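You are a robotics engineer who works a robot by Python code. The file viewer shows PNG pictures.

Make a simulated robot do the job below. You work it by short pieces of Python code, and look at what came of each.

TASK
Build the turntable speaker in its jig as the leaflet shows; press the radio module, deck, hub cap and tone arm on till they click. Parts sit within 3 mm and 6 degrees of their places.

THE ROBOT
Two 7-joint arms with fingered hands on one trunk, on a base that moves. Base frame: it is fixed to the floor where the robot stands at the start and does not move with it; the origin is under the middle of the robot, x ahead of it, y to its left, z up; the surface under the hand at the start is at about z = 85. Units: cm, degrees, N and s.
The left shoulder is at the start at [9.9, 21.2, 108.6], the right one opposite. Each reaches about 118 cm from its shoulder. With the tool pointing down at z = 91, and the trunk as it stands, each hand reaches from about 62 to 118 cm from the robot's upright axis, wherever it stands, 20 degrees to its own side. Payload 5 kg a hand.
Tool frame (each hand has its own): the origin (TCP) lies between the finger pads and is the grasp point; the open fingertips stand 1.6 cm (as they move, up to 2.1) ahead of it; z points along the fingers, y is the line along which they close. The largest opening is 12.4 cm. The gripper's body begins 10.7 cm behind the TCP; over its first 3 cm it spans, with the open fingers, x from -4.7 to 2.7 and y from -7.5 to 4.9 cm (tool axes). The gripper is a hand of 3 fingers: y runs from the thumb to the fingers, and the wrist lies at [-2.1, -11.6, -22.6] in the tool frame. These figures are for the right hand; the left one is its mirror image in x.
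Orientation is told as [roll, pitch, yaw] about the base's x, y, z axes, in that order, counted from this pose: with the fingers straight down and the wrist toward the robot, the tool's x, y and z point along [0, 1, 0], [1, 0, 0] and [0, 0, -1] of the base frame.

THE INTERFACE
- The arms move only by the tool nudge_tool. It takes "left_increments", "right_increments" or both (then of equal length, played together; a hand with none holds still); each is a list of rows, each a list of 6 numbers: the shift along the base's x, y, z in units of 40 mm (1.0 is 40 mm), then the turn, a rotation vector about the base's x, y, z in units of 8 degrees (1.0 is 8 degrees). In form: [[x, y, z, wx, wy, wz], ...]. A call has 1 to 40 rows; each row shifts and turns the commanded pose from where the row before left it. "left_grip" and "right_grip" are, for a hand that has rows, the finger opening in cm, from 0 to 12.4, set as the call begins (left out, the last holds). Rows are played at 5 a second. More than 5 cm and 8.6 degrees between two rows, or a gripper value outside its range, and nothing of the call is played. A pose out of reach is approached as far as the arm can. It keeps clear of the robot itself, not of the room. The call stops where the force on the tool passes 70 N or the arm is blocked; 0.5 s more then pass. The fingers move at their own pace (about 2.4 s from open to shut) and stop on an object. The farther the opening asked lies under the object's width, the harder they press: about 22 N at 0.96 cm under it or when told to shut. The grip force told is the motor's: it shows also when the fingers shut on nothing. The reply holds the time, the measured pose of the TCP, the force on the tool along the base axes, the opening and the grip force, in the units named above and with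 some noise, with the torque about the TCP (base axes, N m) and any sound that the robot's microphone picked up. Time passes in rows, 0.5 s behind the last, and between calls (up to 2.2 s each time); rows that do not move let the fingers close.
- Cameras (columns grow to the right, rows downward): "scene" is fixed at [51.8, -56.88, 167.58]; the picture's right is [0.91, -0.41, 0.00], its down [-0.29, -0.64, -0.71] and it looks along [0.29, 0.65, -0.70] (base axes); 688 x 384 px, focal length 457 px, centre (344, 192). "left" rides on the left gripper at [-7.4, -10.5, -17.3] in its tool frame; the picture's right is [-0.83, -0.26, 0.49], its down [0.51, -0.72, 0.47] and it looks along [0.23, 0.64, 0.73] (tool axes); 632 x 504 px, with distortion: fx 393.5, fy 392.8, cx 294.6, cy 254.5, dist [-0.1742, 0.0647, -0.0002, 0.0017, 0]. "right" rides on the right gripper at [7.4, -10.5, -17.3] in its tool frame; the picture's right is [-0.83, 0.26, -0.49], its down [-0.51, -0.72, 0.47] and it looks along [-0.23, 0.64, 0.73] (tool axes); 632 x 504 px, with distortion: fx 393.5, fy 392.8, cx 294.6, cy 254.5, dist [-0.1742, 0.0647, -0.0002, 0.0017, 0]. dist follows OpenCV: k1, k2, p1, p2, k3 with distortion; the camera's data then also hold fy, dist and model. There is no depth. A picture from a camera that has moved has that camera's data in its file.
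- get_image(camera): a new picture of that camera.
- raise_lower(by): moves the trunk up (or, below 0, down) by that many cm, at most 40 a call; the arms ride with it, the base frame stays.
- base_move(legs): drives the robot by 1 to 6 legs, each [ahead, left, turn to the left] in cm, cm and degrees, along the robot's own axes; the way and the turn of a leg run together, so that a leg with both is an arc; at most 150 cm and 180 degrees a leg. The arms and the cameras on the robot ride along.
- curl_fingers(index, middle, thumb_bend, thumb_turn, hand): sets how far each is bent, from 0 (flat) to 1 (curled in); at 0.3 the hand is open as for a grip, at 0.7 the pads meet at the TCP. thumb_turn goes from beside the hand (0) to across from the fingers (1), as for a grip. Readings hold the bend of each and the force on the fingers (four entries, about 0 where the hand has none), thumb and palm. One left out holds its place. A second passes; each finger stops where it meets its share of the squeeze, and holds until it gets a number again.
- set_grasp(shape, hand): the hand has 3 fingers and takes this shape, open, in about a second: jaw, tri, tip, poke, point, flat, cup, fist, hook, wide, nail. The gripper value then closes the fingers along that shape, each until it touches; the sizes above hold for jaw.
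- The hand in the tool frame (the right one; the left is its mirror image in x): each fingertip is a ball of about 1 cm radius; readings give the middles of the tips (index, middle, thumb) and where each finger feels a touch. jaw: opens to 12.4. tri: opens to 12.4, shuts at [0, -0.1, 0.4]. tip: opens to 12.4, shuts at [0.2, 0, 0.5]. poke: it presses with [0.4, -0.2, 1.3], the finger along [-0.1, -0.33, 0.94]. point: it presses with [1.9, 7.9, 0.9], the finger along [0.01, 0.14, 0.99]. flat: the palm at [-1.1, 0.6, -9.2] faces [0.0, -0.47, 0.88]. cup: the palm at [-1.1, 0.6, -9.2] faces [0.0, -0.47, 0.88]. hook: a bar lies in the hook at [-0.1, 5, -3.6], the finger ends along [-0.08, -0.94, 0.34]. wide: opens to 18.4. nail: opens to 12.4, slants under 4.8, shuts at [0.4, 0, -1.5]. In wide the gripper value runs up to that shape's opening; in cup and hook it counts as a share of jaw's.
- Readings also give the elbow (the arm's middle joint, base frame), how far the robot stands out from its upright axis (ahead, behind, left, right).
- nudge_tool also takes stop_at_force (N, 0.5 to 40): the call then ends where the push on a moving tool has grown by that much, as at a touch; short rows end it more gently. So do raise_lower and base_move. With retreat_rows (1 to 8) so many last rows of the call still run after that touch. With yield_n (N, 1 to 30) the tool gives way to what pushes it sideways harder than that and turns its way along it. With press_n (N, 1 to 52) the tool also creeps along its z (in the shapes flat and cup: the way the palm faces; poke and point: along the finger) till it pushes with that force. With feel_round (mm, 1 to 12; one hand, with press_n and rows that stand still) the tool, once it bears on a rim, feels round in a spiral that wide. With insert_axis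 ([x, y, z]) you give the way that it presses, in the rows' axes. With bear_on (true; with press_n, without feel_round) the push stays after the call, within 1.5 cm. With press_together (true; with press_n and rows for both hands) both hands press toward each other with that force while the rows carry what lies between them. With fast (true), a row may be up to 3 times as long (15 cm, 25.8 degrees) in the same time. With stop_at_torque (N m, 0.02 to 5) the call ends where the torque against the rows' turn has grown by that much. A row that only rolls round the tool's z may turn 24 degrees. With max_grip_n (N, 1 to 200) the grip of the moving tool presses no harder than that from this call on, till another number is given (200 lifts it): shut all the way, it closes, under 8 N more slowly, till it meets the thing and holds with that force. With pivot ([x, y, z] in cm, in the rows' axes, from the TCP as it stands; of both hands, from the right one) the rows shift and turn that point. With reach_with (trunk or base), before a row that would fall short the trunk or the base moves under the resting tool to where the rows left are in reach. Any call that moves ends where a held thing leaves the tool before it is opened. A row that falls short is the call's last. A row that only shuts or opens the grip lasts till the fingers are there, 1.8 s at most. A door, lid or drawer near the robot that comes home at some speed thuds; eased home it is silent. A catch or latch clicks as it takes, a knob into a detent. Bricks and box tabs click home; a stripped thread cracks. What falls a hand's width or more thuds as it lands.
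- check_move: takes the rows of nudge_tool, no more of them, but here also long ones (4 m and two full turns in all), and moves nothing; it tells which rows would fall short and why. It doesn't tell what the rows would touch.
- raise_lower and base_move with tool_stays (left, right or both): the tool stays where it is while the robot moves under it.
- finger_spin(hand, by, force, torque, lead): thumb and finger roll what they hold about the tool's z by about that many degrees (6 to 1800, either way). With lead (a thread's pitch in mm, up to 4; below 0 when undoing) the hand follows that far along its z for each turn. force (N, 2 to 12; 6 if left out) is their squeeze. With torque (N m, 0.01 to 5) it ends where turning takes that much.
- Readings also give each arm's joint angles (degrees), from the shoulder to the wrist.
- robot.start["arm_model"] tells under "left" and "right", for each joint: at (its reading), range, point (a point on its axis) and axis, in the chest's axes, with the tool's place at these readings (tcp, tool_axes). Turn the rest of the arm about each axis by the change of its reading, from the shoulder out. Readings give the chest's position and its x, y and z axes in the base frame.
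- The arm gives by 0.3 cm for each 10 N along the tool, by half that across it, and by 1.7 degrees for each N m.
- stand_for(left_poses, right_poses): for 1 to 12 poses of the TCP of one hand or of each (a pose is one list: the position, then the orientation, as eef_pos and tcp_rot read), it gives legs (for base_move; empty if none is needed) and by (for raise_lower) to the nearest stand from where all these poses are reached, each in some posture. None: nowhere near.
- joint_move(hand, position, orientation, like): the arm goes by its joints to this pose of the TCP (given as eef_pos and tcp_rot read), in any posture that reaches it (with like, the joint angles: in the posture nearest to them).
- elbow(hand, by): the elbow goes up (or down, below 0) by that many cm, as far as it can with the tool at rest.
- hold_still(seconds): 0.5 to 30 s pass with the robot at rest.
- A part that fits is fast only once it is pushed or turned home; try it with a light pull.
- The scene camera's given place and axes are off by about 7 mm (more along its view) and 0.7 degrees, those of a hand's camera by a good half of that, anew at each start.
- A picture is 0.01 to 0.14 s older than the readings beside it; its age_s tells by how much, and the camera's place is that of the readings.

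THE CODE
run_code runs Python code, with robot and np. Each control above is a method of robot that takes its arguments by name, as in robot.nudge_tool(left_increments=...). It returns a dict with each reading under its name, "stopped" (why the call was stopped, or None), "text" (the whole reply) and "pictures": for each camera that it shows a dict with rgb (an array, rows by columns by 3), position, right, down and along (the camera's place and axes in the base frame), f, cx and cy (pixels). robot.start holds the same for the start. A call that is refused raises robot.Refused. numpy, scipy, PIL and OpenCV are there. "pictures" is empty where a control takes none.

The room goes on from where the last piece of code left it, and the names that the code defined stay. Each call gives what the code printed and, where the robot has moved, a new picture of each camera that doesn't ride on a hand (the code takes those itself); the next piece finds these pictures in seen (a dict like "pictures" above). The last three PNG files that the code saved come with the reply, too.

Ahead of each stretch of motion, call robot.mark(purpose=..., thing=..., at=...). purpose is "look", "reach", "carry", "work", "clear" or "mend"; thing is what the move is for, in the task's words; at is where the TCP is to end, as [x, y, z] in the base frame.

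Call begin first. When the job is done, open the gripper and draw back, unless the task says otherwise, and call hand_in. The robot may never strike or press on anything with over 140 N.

Request:
begin()

```text
The code runs in /workdir/runs/start0.
t: 0.0
left_eef_pos: [76.29, 37.28, 114.03]
left_tcp_rot: [0.0, 0.0, 0.1]
left_wrist_force: [0.7, 0.0, 0.0]
left_ft_torque: [-0.05, 0.06, 0.01]
left_width: 12.35
left_grasp_force: 0.1
left_shape: jaw
left_bend: [0.3, 0.3, 0.3, 0.97]
left_finger forces: [0.0, 0.1, 0.0, 0.1, 0.0, 0.0]
left_fingertips: [[-0.94, 7.13, 0.4], [1.61, 7.07, 0.63], [-0.04, -7.16, 0.25]]
left_joint angles: [106.7, 44.7, -20.8, 100.9, 54.9, -114.5, 24.7]
left_elbow: [43.85, 53.95, 100.35]
right_eef_pos: [66.74, -33.11, 110.13]
right_tcp_rot: [0.0, 0.0, 0.0]
right_wrist_force: [0.4, 0.1, 0.2]
right_ft_torque: [0.0, -0.01, 0.0]
right_width: 12.35
right_grasp_force: 0.0
right_shape: jaw
right_bend: [0.3, 0.3, 0.3, 0.97]
right_finger forces: [0.0, 0.0, 0.0, 0.1, 0.0, 0.1]
right_fingertips: [[0.94, 7.1, 0.39], [-1.6, 7.14, 0.57], [-0.03, -7.29, 0.23]]
right_joint angles: [107.0, 59.6, -31.4, 118.8, -109.6, 106.9, -137.5]
right_elbow: [35.51, -61.48, 102.95]
trunk travel left (down, up): [-27.5, 28.8]
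robot x, y, heading: [-0.05, 0.12, 0.2]
stands out: [85.9, 29.7, 63.4, 71.1]
chest position: [8.34, -0.03, 109.77]
chest axes: [[0.8074, 0.0, -0.59], [0.0, 1.0, 0.0], [0.59, 0.0, 0.8074]]
at 0 s; pictures: scene
```

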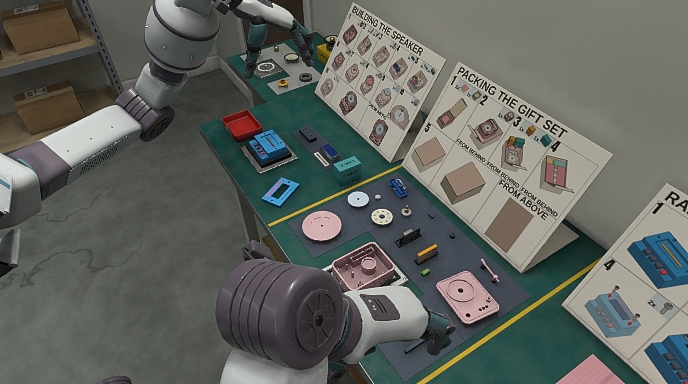

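```python
from PIL import Image
import cv2, os
print(os.getcwd())
print(robot.start.keys())
P={}
for c in ['scene','left','right']:
    r=robot.get_image(camera=c)
    print(r.keys())
    p=r['pictures'][c]
    P[c]=p
    print({k:v for k,v in p.items() if k!='rgb'})
Image.fromarray(P['scene']['rgb']).resize((688*3,384*3),Image.LANCZOS).save('scene.png')
Image.fromarray(P['left']['rgb']).resize((632*2,504*2),Image.LANCZOS).save('left.png')
Image.fromarray(P['right']['rgb']).resize((632*2,504*2),Image.LANCZOS).save('right.png')
print(robot.start['arm_model'])
```

```text
/workdir/runs/start0
dict_keys(['stopped', 'text', 't', 'left_eef_pos', 'left_tcp_rot', 'left_wrist_force', 'left_ft_torque', 'left_width', 'left_grasp_force', 'left_shape', 'left_bend', 'left_finger forces', 'left_fingertips', 'left_joint angles', 'left_elbow', 'right_eef_pos', 'right_tcp_rot', 'right_wrist_force', 'right_ft_torque', 'right_width', 'right_grasp_force', 'right_shape', 'right_bend', 'right_finger forces', 'right_fingertips', 'right_joint angles', 'right_elbow', 'trunk travel left (down, up)', 'robot x, y, heading', 'stands out', 'chest position', 'chest axes', 'pictures', 'arm_model'])
dict_keys(['stopped', 'text', 'taken', 'pictures'])
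{'position': array([ 51.8 , -56.88, 167.58]), 'right': array([ 0.9126, -0.4088,  0.    ]), 'down': array([-0.2861, -0.6388, -0.7142]), 'along': array([ 0.2919,  0.6518, -0.7   ]), 'f': 457.1, 'cx': 344.0, 'cy': 192.0, 'age_s': 0.095}
dict_keys(['stopped', 'text', 'taken', 'pictures'])
{'position': array([ 66.02,  29.94, 131.24]), 'right': array([-0.262 , -0.8306, -0.4913]), 'down': array([-0.7211,  0.5069, -0.4723]), 'along': array([ 0.6413,  0.2305, -0.7319]), 'f': 393.5, 'cx': 294.6, 'cy': 254.5, 'fy': 392.8, 'dist': array([-0.1742,  0.0647, -0.0002,  0.0017,  0.    ]), 'model': 'radial', 'age_s': 0.115}
dict_keys(['stopped', 'text', 'taken', 'pictures'])
{'position': array([ 56.26, -25.62, 127.52]), 'right': array([ 0.2604, -0.8296,  0.494 ]), 'down': array([-0.7219, -0.507 , -0.4709]), 'along': array([ 0.6412, -0.234 , -0.7309]), 'f': 393.5, 'cx': 294.6, 'cy': 254.5, 'fy': 392.8, 'dist': array([-0.1742,  0.0647, -0.0002,  0.0017,  0.    ]), 'model': 'radial', 'age_s': 0.103}
{'left': {'at': [106.69, 44.71, -20.75, 100.9, 54.88, -114.53, 24.7], 'range': [[-66.0, 170.0], [-23.0, 147.0], [-147.0, 147.0], [2.0, 144.0], [-164.0, 164.0], [-115.0, 115.0], [-172.0, 172.0]], 'point': [[2.0, 12.79, 0.0], [2.0, 21.17, 0.0], [11.77, 31.27, 2.93], [34.46, 53.92, 13.24], [34.61, 50.86, 27.49], [29.86, 39.44, 54.86], [35.12, 39.44, 53.26]], 'axis': [[0.0, -1.0, 0.0], [-0.2872, 0.0, 0.9579], [-0.6807, -0.7035, -0.2041], [0.7319, -0.6646, -0.1504], [0.158, 0.3803, -0.9113], [-0.121, -0.9084, -0.4001], [-0.9571, -0.0001, 0.2897]], 'slides': [False, False, False, False, False, False, False], 'tcp': [52.52, 37.31, 43.48], 'tool_axes': [[-0.0001, 1.0, 0.0001], [0.8073, 0.0, 0.5901], [0.5901, 0.0001, -0.8073]]}, 'right': {'at': [106.99, 59.57, -31.43, 118.75, -109.59, 106.94, -137.51], 'range':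 [[-66.0, 170.0], [-23.0, 147.0], [-147.0, 147.0], [2.0, 144.0], [-164.0, 164.0], [-115.0, 115.0], [-172.0, 172.0]], 'point': [[2.0, -12.8, 0.0], [2.0, -21.17, 0.0], [8.95, -33.55, 2.12], [25.82, -61.47, 10.48], [26.61, -54.6, 23.31], [24.37, -35.19, 46.12], [29.63, -35.19, 44.53]], 'axis': [[0.0, -1.0, 0.0], [0.2921, 0.0, -0.9564], [0.4844, -0.8622, 0.148], [-0.856, -0.4322, 0.2838], [-0.0745, 0.6463, 0.7594], [-0.195, 0.7374, -0.6467], [0.9573, -0.0006, -0.2892]], 'slides': [False, False, False, False, False, False, False], 'tcp': [47.03, -33.07, 34.75], 'tool_axes': [[0.0005, 1.0, -0.0002], [0.8071, -0.0003, 0.5905], [0.5905, -0.0005, -0.8071]]}}
at 0 s; pictures: left.png, right.png
```

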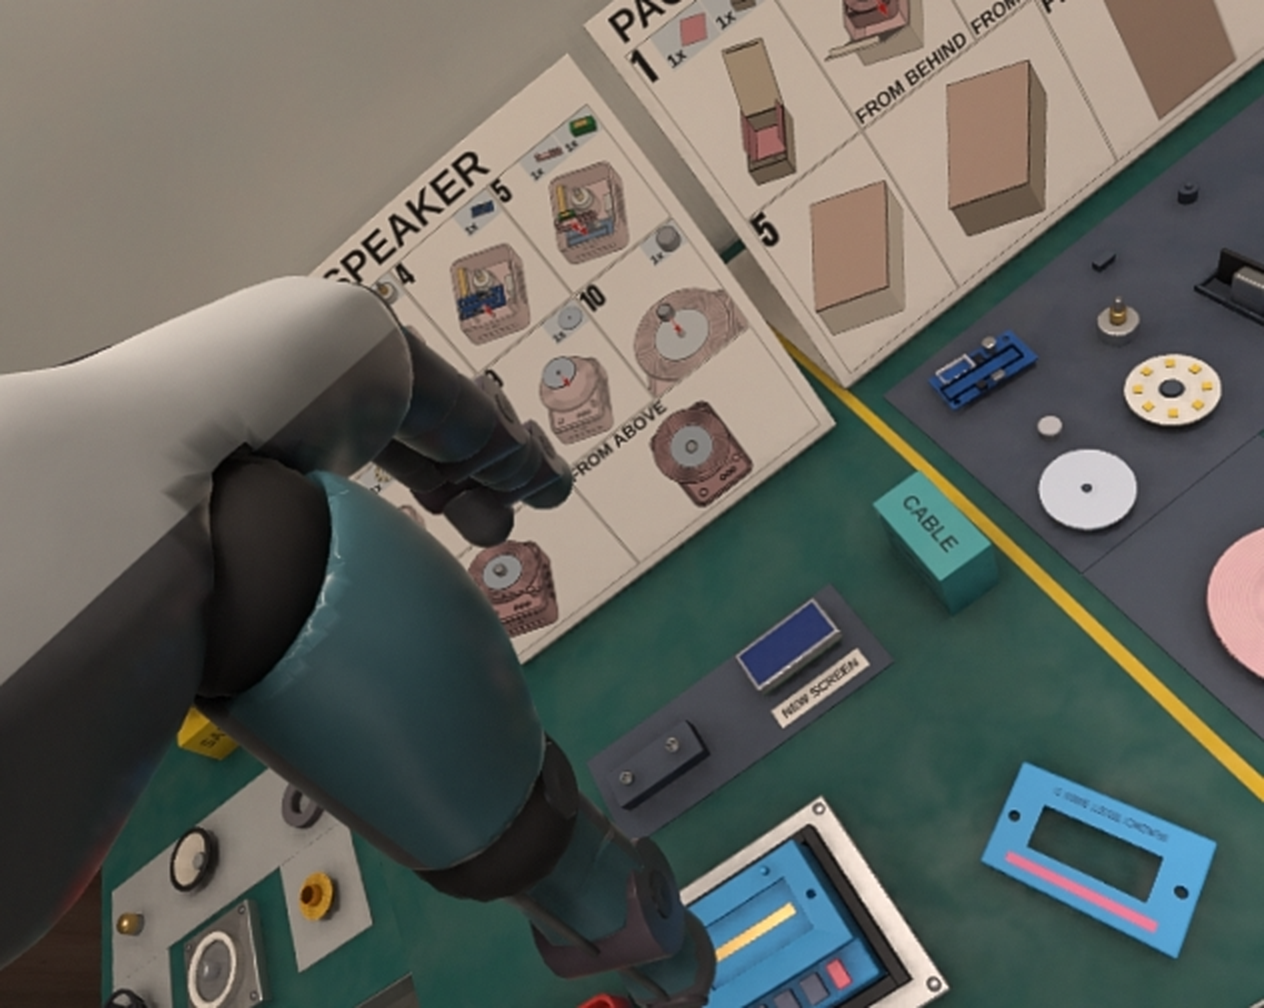

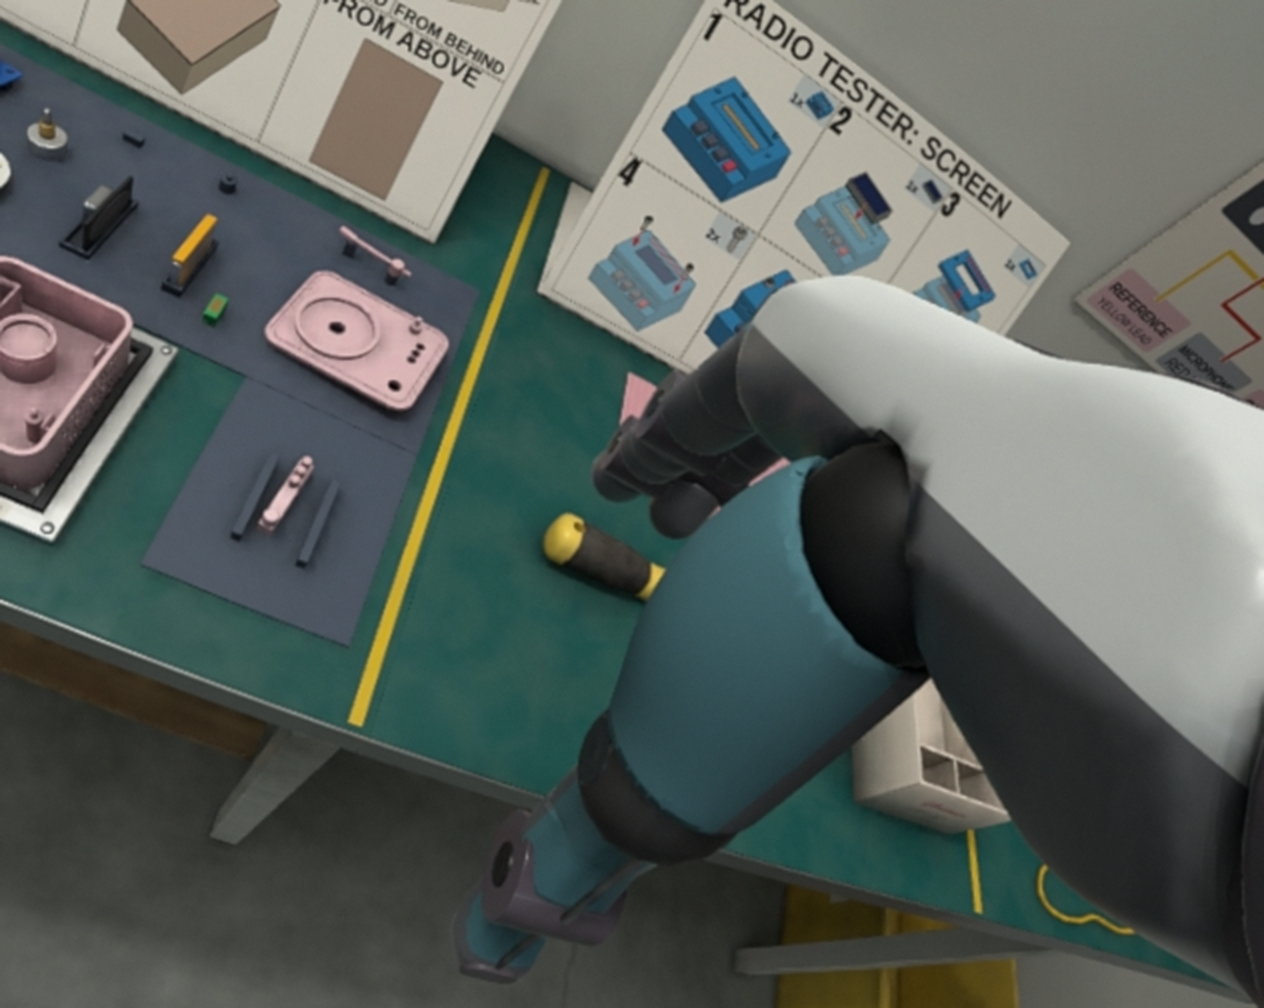

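View /workdir/runs/start0/scene.png

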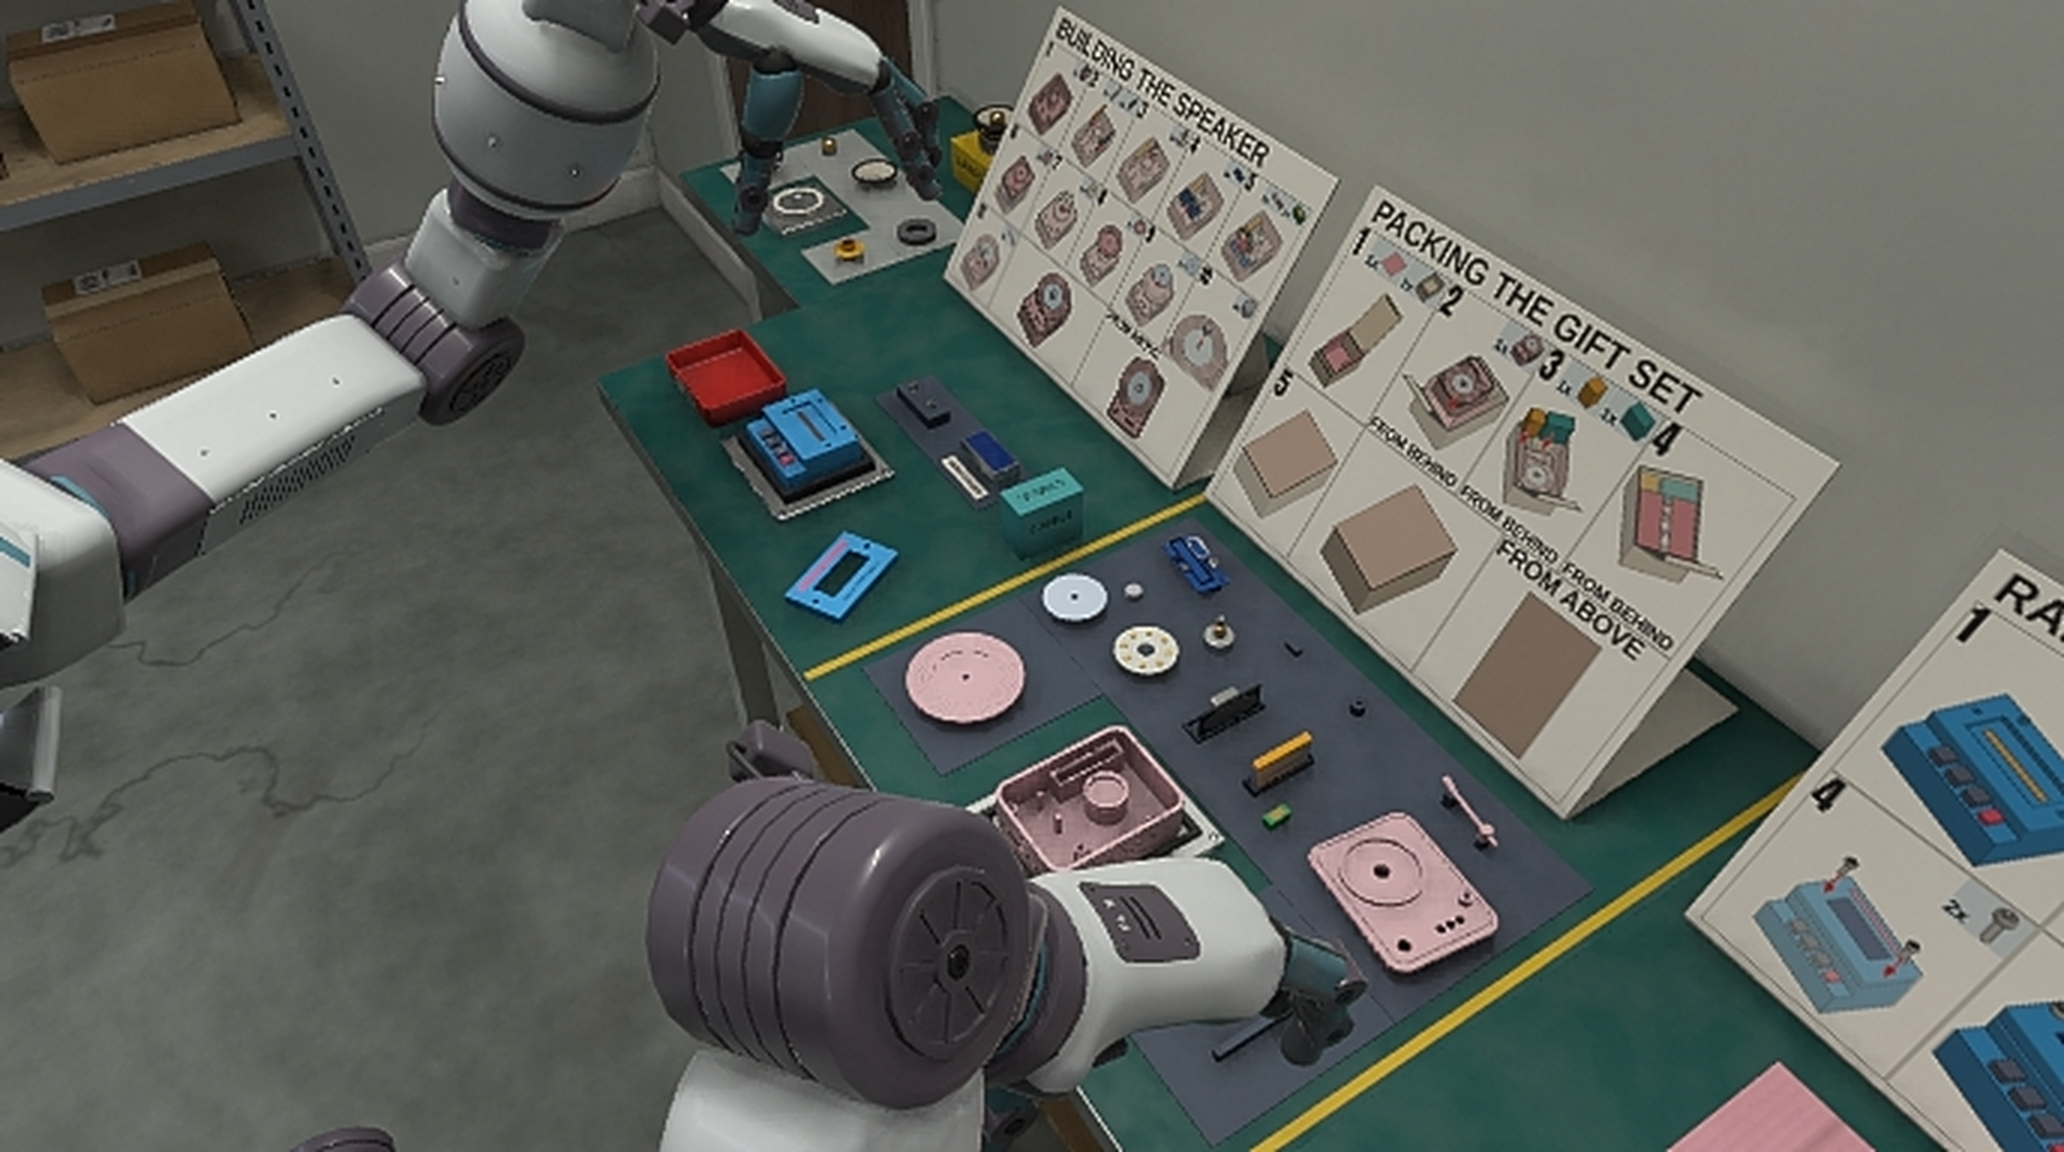

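```python
import numpy as np, cv2, pickle, time
from scipy.spatial.transform import Rotation as Rot
np.set_printoptions(precision=2, suppress=True, linewidth=150)
def grab(c,n=4):
    ims=[];
    for i in range(n):
        p=robot.get_image(camera=c)['pictures'][c]
        ims.append(p['rgb'].astype(np.float32))
    p=dict(p); p['rgb']=np.clip(np.mean(ims,0),0,255).astype(np.uint8); p['rgbf']=np.mean(ims,0); p['name']=c
    return p
def camR(p):
    R=np.array([p['right'],p['down'],p['along']],float)
    U,S,Vt=np.linalg.svd(R); return U@Vt
def proj(p,X):
    X=np.asarray(X,float); sh=X.shape[:-1]
    Y=(X.reshape(-1,3)-np.asarray(p['position']))@camR(p).T
    x=Y[:,0]/Y[:,2]; y=Y[:,1]/Y[:,2]
    if 'dist' in p and p['dist'] is not None:
        k1,k2,p1,p2,k3=p['dist']; r2=x*x+y*y
        d=1+k1*r2+k2*r2*r2+k3*r2**3
        x,y=x*d+2*p1*x*y+p2*(r2+2*x*x), y*d+p1*(r2+2*y*y)+2*p2*x*y
    u=p['f']*x+p['cx']; v=p.get('fy',p['f'])*y+p['cy']
    u[Y[:,2]<=0]=-1e4
    return np.stack([u,v],-1).reshape(sh+(2,))
def ray(p,uv):
    uv=np.asarray(uv,float).reshape(-1,2)
    xd=(uv[:,0]-p['cx'])/p['f']; yd=(uv[:,1]-p['cy'])/p.get('fy',p['f'])
    x,y=xd.copy(),yd.copy()
    if 'dist' in p and p['dist'] is not None:
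        k1,k2,p1,p2,k3=p['dist']
        for i in range(30):
            r2=x*x+y*y; d=1+k1*r2+k2*r2*r2+k3*r2**3
            x=(xd-(2*p1*x*y+p2*(r2+2*x*x)))/d; y=(yd-(p1*(r2+2*y*y)+2*p2*x*y))/d
    D=np.stack([x,y,np.ones_like(x)],-1)@camR(p)
    return D/np.linalg.norm(D,axis=1,keepdims=True)
def onz(p,uv,z):
    D=ray(p,uv); o=np.asarray(p['position'],float)
    t=(z-o[2])/D[:,2]
    return np.squeeze(o+D*t[:,None])
def tri(obs):
    A=np.zeros((3,3)); b=np.zeros(3)
    for p,uv in obs:
        d=ray(p,uv)[0]; M=np.eye(3)-np.outer(d,d); A+=M; b+=M@np.asarray(p['position'])
    X=np.linalg.solve(A,b)
    return X,[np.round(proj(p,X)-np.array(uv),1) for p,uv in obs]
def rect(p,o,ex,ey,w,h,s):
    # image of plane: o + ex*col/s + ey*row/s
    cc,rr=np.meshgrid(np.arange(int(w*s)),np.arange(int(h*s)))
    X=np.asarray(o,float)+cc[...,None]/s*np.asarray(ex,float)+rr[...,None]/s*np.asarray(ey,float)
    uv=proj(p,X).astype(np.float32)
    return cv2.remap(p['rgb'],uv[...,0],uv[...,1],cv2.INTER_CUBIC)
def top(p,x0,x1,y0,y1,z,s=20,grid=5):
    im=rect(p,[x1,y1,z],[0,-1,0],[-1,0,0],y1-y0,x1-x0,s).copy()
    if grid:
        ov=im.copy()
        for x in np.arange(np.ceil(x0/grid)*grid,x1+1e-6,grid):
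            r=int(round((x1-x)*s)); cv2.line(ov,(0,r),(im.shape[1],r),(255,255,0),1); cv2.putText(im,'%g'%x,(2,r-2),0,0.45,(255,255,0),1);cv2.putText(ov,'%g'%x,(2,r-2),0,0.45,(255,255,0),1)
        for y in np.arange(np.ceil(y0/grid)*grid,y1+1e-6,grid):
            c=int(round((y1-y)*s)); cv2.line(ov,(c,0),(c,im.shape[0]),(255,255,0),1); cv2.putText(im,'%g'%y,(c+2,12),0,0.45,(255,255,0),1);cv2.putText(ov,'%g'%y,(c+2,12),0,0.45,(255,255,0),1)
        im=cv2.addWeighted(im,0.7,ov,0.3,0)
    return im
def save(im,n): Image.fromarray(im).save(n)
def crop(p,u0,v0,u1,v1,s=6,ticks=10,gamma=1.0):
    im=p['rgb'] if isinstance(p,dict) else p
    cc,rr=np.meshgrid(np.arange(int((u1-u0)*s)),np.arange(int((v1-v0)*s)))
    out=cv2.remap(im,(u0+cc/s).astype(np.float32),(v0+rr/s).astype(np.float32),cv2.INTER_CUBIC)
    if gamma!=1: out=(255*(out/255.)**gamma).astype(np.uint8)
    out=out.copy()
    if ticks:
        for u in range(int(np.ceil(u0/ticks)*ticks),int(u1),ticks):
            c=int((u-u0)*s); cv2.line(out,(c,0),(c,8),(255,255,0),1); cv2.putText(out,str(u),(c+2,18),0,0.4,(255,255,0),1)
        for v in range(int(np.ceil(v0/ticks)*ticks),int(v1),ticks):
            r=int((v-v0)*s); cv2.line(out,(0,r),(8,r),(255,255,0),1); cv2.putText(out,str(v),(10,r+4),0,0.4,(255,255,0),1)
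    return out
S0=grab('scene',12); L0=grab('left',8); R0=grab('right',8)
save(top(S0,55,115,-35,35,85,18),'a.png')
save(crop(S0,305,0,455,170,8),'b.png')
save(top(R0,55,115,-35,35,85,18),'c.png')
for uv in [(315,93),(392,163),(446,60),(353,2)]: print(onz(S0,uv,85))
```

```text
[96.63 66.71 85.  ]
[103.    25.04  85.  ]
[148.51  67.74  85.  ]
[139.65 129.39  85.  ]
at 0 s; pictures: a.png, b.png, c.png
```

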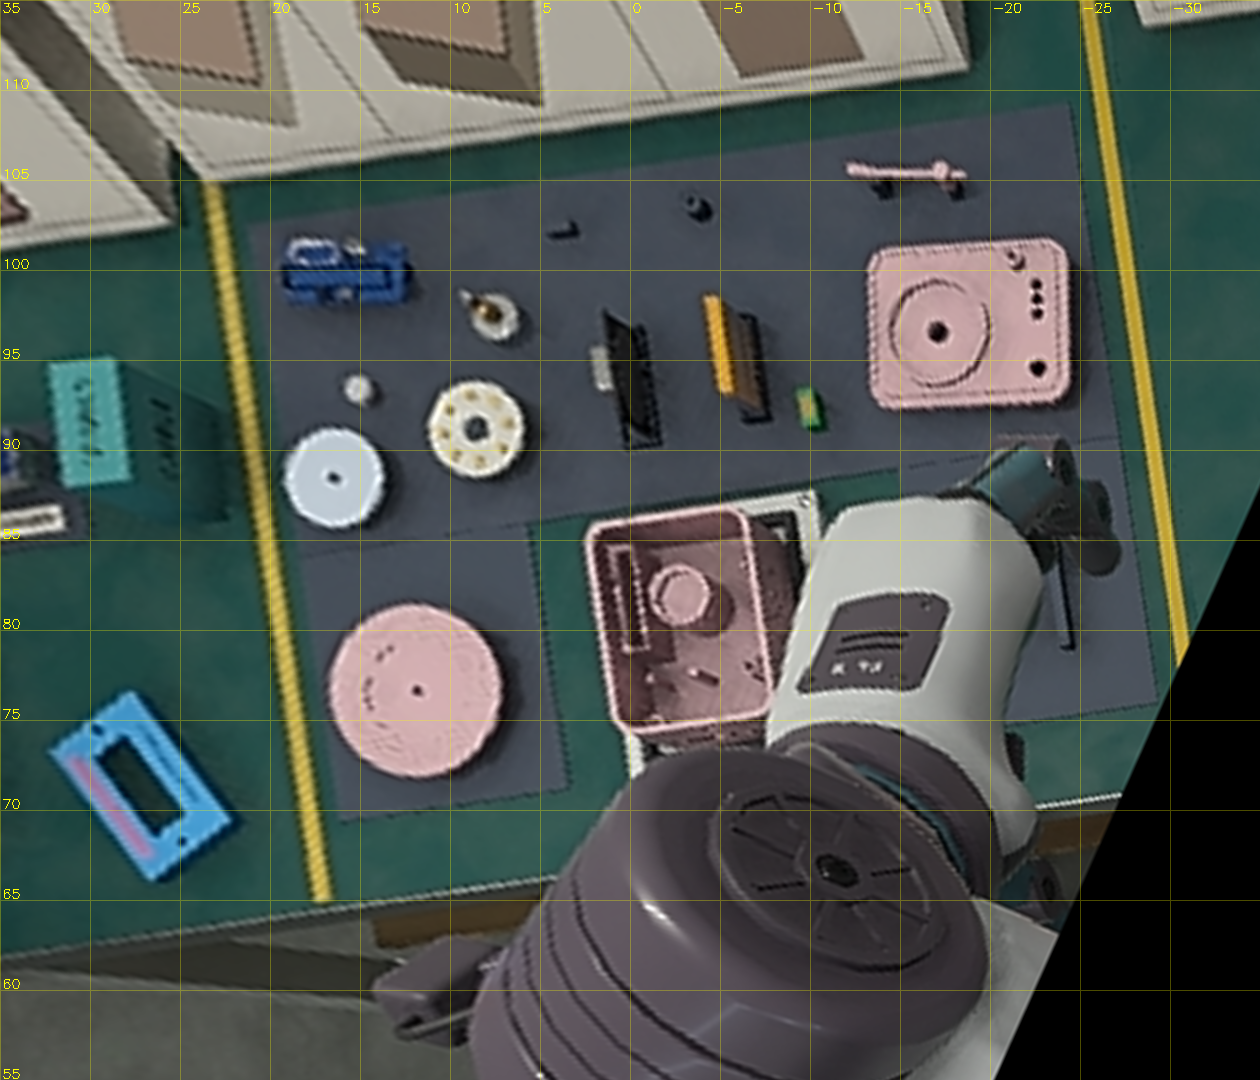

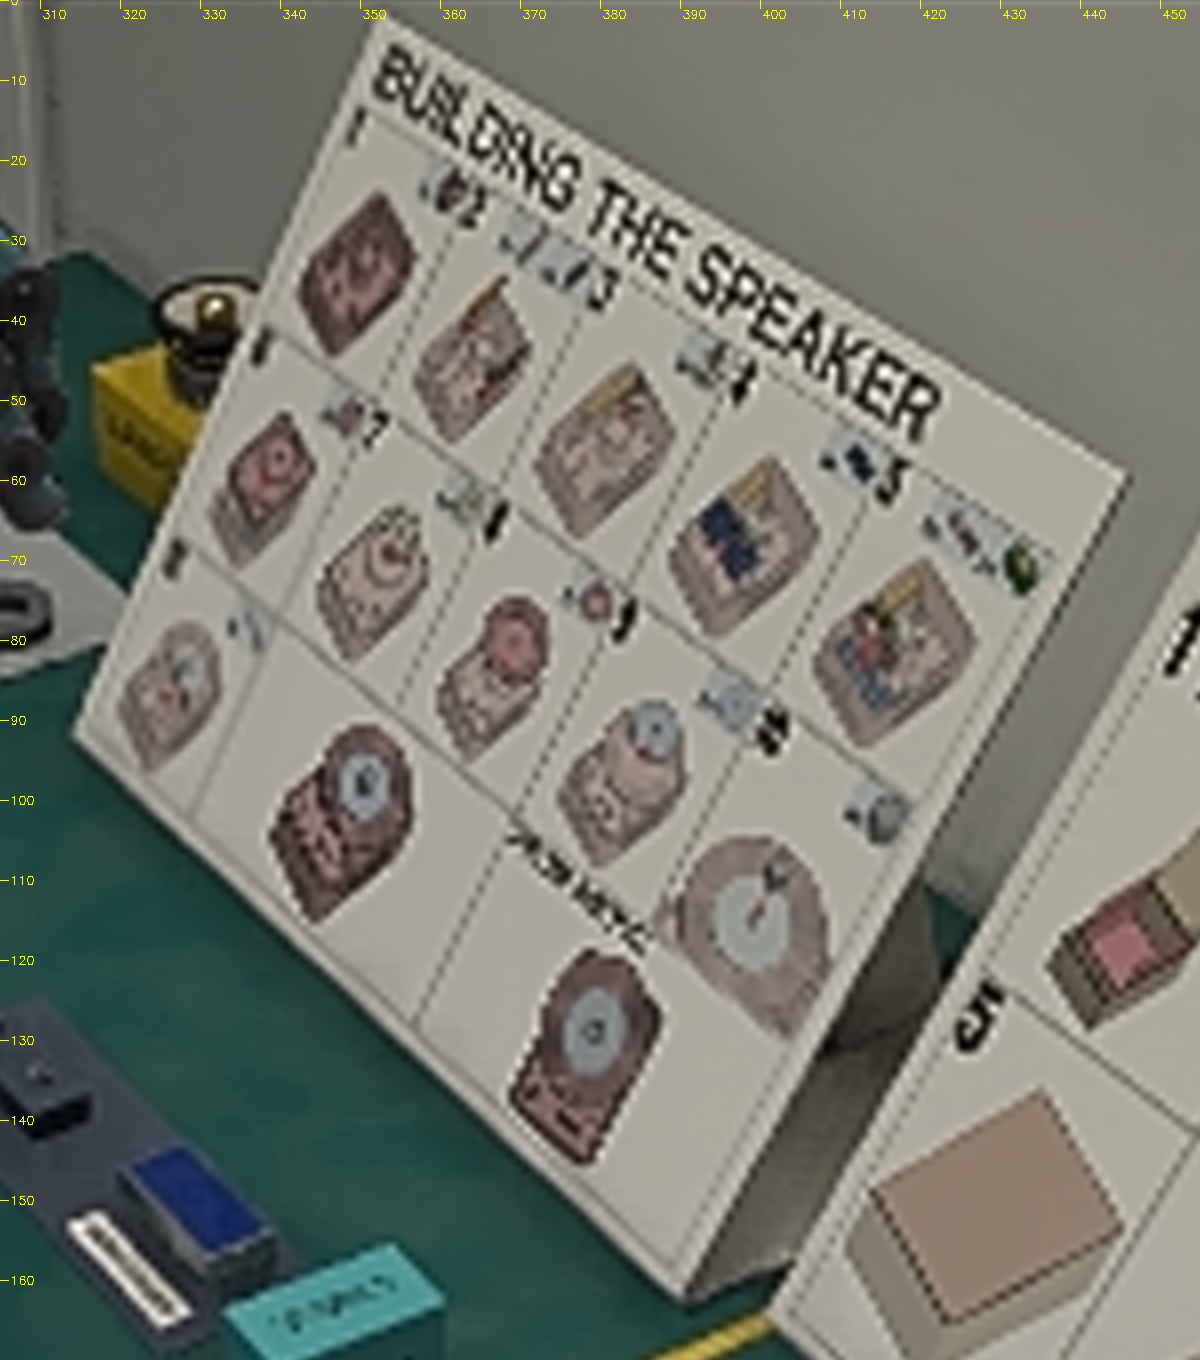

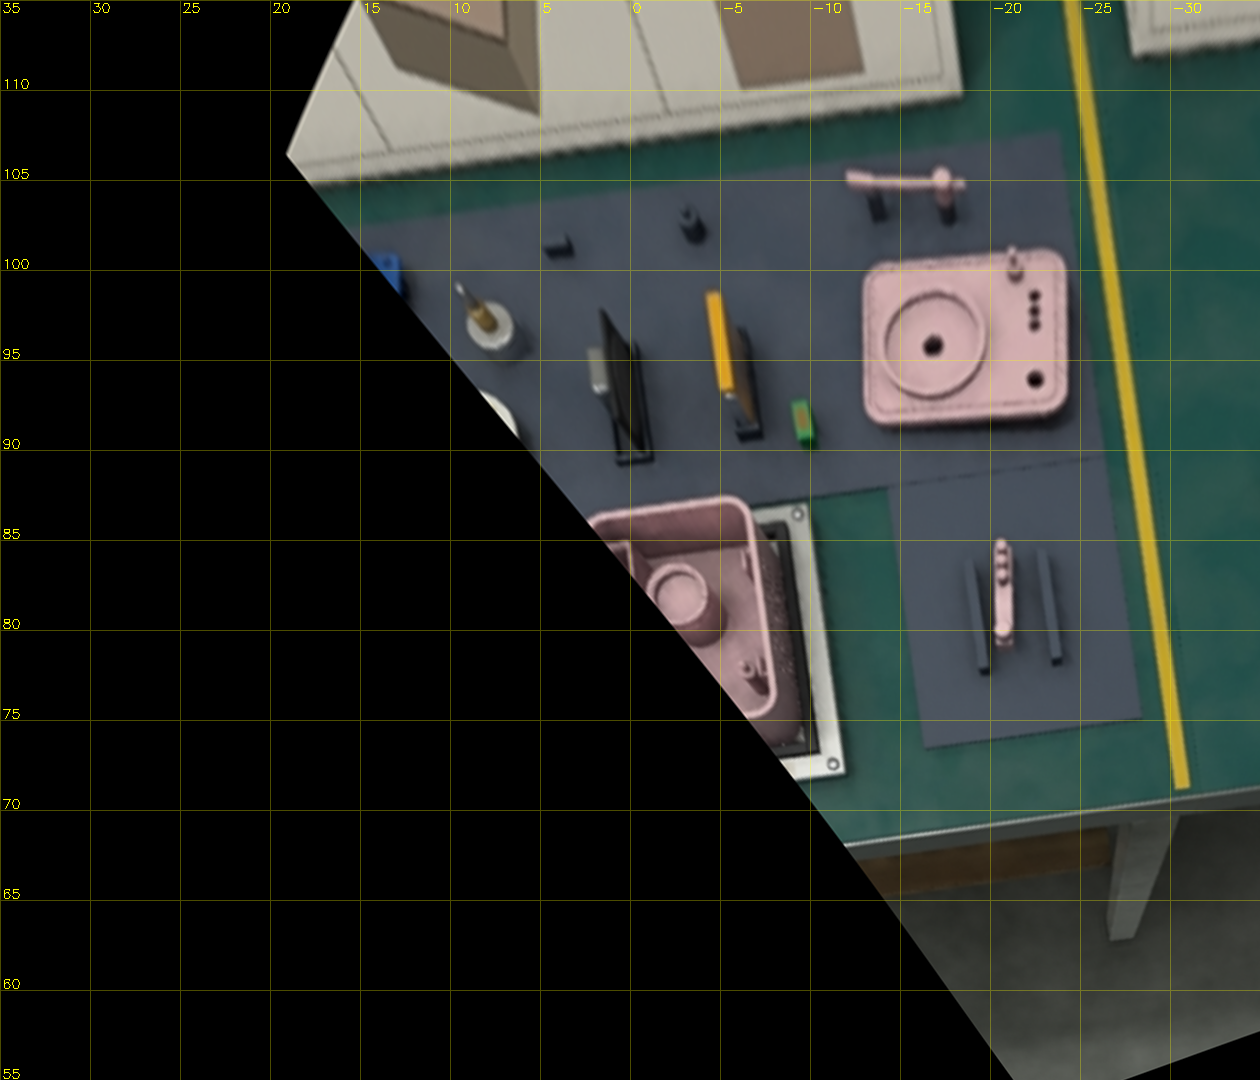

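```python
TR,e=tri([(S0,(446,59.5)),(L0,(284,27))]); print(TR,e)
BR,e=tri([(S0,(390.5,163)),(L0,(417,213))]); print(BR,e)
BL=onz(S0,(314,92),BR[2]); print(BL)
ex=(BR-BL)/np.linalg.norm(BR-BL); ey=(BR-TR); ey-=ex*(ey@ex); H=np.linalg.norm(ey); ey/=H
print(ex,ey,H,np.linalg.norm(BR-BL),np.cross(ex,ey))
LW=np.linalg.norm(BR-BL); TL=TR-ex*LW
leaf=dict(o=TL,ex=ex,ey=ey,w=LW,h=H)
save(rect(L0,TL,ex,ey,LW,H,32),'a.png')
save(crop(L0,420,60,632,300,6),'b.png')
save(crop(R0,0,30,240,300,5),'c.png')
```

```text
[117.15  27.4  111.53] [array([-0.3,  1.3]), array([-1.9, -1.6])]
[102.15  25.13  84.67] [array([-1.5,  1.5]), array([-2.4, -3.2])]
[96.73 67.92 84.67]
[ 0.13 -0.99  0.  ] [-0.49 -0.06 -0.87] 30.845777994476634 43.12733045180597 [ 0.86  0.11 -0.49]
at 0 s; pictures: a.png, b.png, c.png
```

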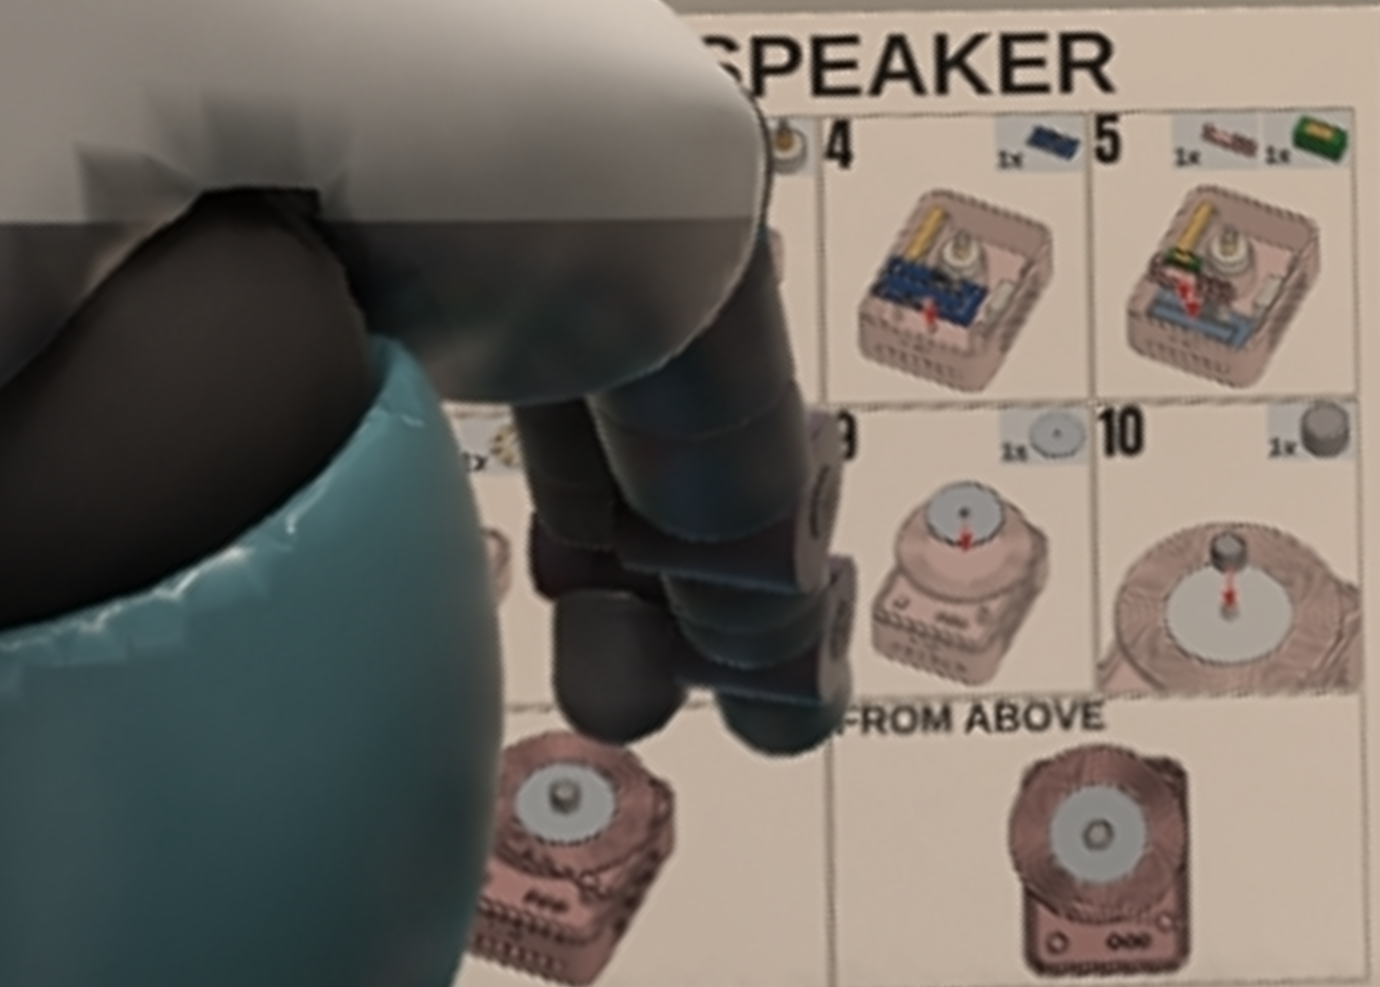

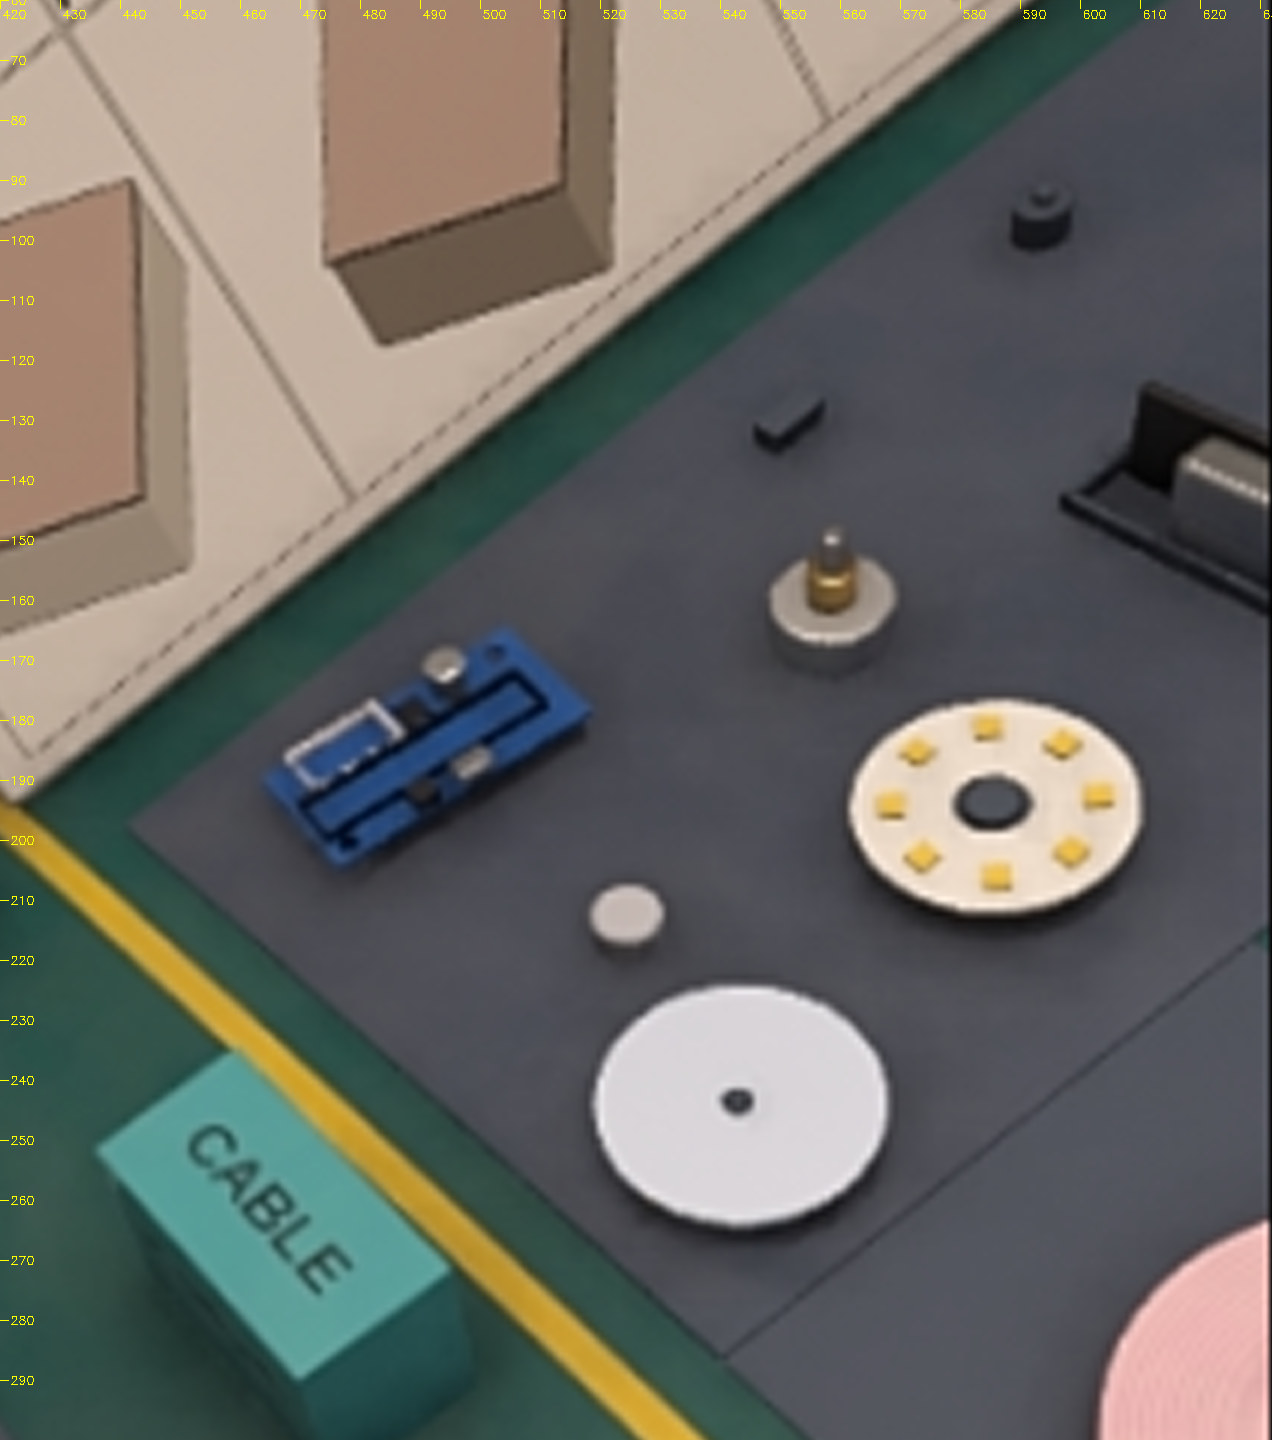

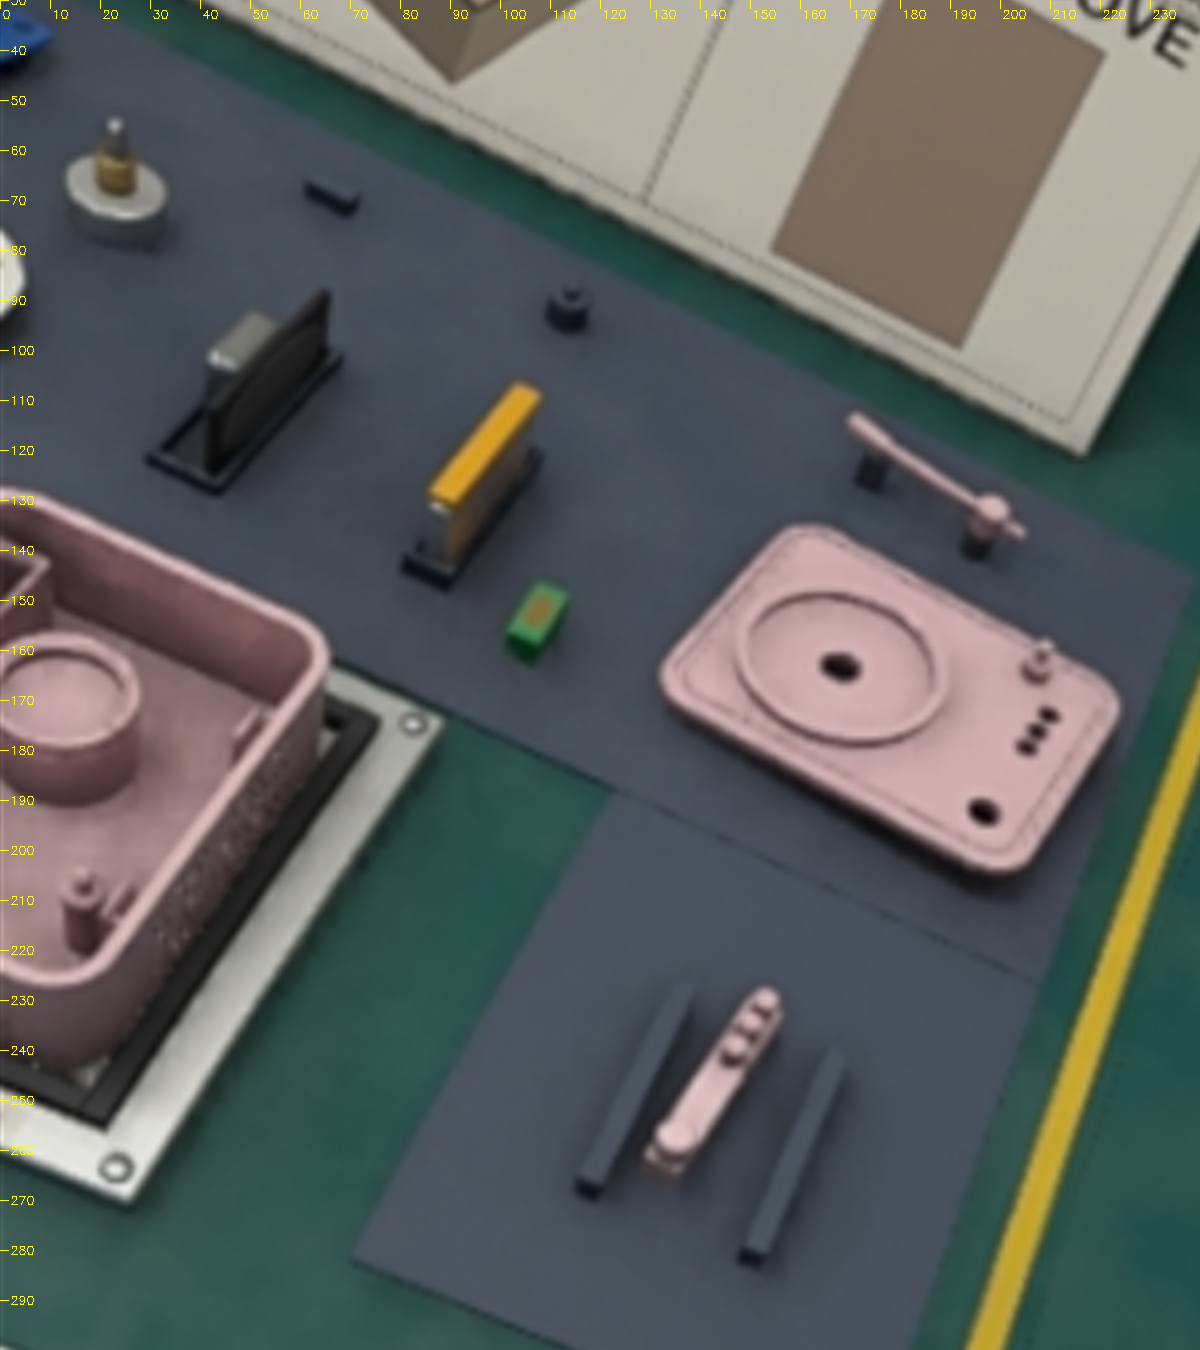

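```python
RB=np.array([[0,1,0],[1,0,0],[0,0,-1.]]).T
def toolR(rpy): return Rot.from_euler('xyz',rpy,degrees=True).as_matrix()@RB
def rpyOf(R): return Rot.from_matrix(R@RB.T).as_euler('xyz',degrees=True)
CAM={}
for h,p in (('left',L0),('right',R0)):
    R=toolR(robot.start[h+'_tcp_rot']); t=np.array(robot.start[h+'_eef_pos'])
    CAM[h]=dict(t=R.T@(p['position']-t),R=camR(p)@R)
    print(h,CAM[h])
def vcam(h,pos,rpy):
    R=toolR(rpy); Rc=CAM[h]['R']@R.T
    return dict(position=np.array(pos)+R@CAM[h]['t'],right=Rc[0],down=Rc[1],along=Rc[2],f=393.5,fy=392.8,cx=294.6,cy=254.5,dist=L0['dist'])
nrm=-np.cross(ex,ey)
def LP(a,b): return TL+ex*a+ey*b
def handpts(h):
    pts=np.array([[0,0,1.6],[2,3,0],[-2,3,0],[0,-3,0],[3,6,-5],[-3.7,6,-5],[3,6,-9],[-3.7,6,-9],[3,-7,-9],[-3.7,-7,-9],[3,5,-14],[-4.7,5,-14]])
    if h=='left': pts=pts*[-1,1,1]
    return pts
def free(uv):
    u,v=uv[:,0],uv[:,1]
    m=np.minimum.reduce([u-5,627-u,v-5,499-v])
    # hand region
    d=np.maximum(125-v,(u-np.interp(v,[125,180,260,335,420,504],[200,260,310,330,320,300])))
    return np.minimum(m,d)
from scipy.optimize import minimize
def plan(a0,a1,b0,b1):
    pts=np.array([LP(a,b) for a in np.linspace(a0,a1,4) for b in np.linspace(b0,b1,4)])
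    def cost(q):
        c=vcam('left',q[:3],q[3:]); uv=proj(c,pts)
        hp=q[:3]+handpts('left')@toolR(q[3:]).T
        cl=((hp-TL)@nrm).min()
        e1=np.linalg.norm(proj(c,pts+ex*.1)-uv,axis=1)*10; e2=np.linalg.norm(proj(c,pts+ey*.1)-uv,axis=1)*10
        return -np.mean(np.log(e1)+np.log(e2))+0.01*np.sum(np.minimum(free(uv),0)**2)+min(cl-4.5,0)**2+min(hp[:,2].min()-96,0)**2+2e-4*np.sum(q[3:]**2)
    best=min((minimize(cost,np.r_[LP((a0+a1)/2,12)+nrm*15+[0,dy,0],0,0,0],method='Powell') for dy in (0,8,16)),key=lambda r:r.fun)
    q=best.x; c=vcam('left',q[:3],q[3:]); uv=proj(c,pts)
    print(q,best.fun,np.linalg.norm(proj(c,pts+ex*.1)-uv,axis=1).mean()*10,np.linalg.norm(proj(c,pts+ey*.1)-uv,axis=1).mean()*10,free(uv).min())
    return q
q1=plan(1,26,3,30); q2=plan(9,26,3,21);q3=plan(25,43,3,21); q4=plan(9,43,3,13); q5=plan(1,22,13,30)
```

```text
left {'t': array([ -7.32, -10.28, -17.21]), 'R': array([[-0.83, -0.26,  0.49],
       [ 0.51, -0.72,  0.47],
       [ 0.23,  0.64,  0.73]])}
right {'t': array([  7.49, -10.48, -17.39]), 'R': array([[-0.83,  0.26, -0.49],
       [-0.51, -0.72,  0.47],
       [-0.23,  0.64,  0.73]])}
[ 97.78  69.49 101.6  -17.95  -5.68   9.08] -4.974300939420264 12.884703672542038 12.564497183525678 -0.1030930446979994
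[ 99.97  61.38 103.19  -3.44 -10.02  19.81] -5.43356247969778 16.73862167005367 15.407598716079873 -0.08267874835982525
[102.31  45.47 104.33  -3.47  -2.06  20.69] -5.401569032463661 16.862571493311208 14.873551218123186 -0.09589363146184837
[ 88.67  47.57 100.59 -28.25   3.63  29.16] -4.686845326988732 12.01587751943701 12.892238420995188 -1.107681858327254
[95.1  68.81 97.57 -2.3  -2.55  8.37] -5.278895229404248 14.899627422601434 13.613390913985503 -0.1700075654362081
at 0 s; pictures: none, as the robot has not moved
```

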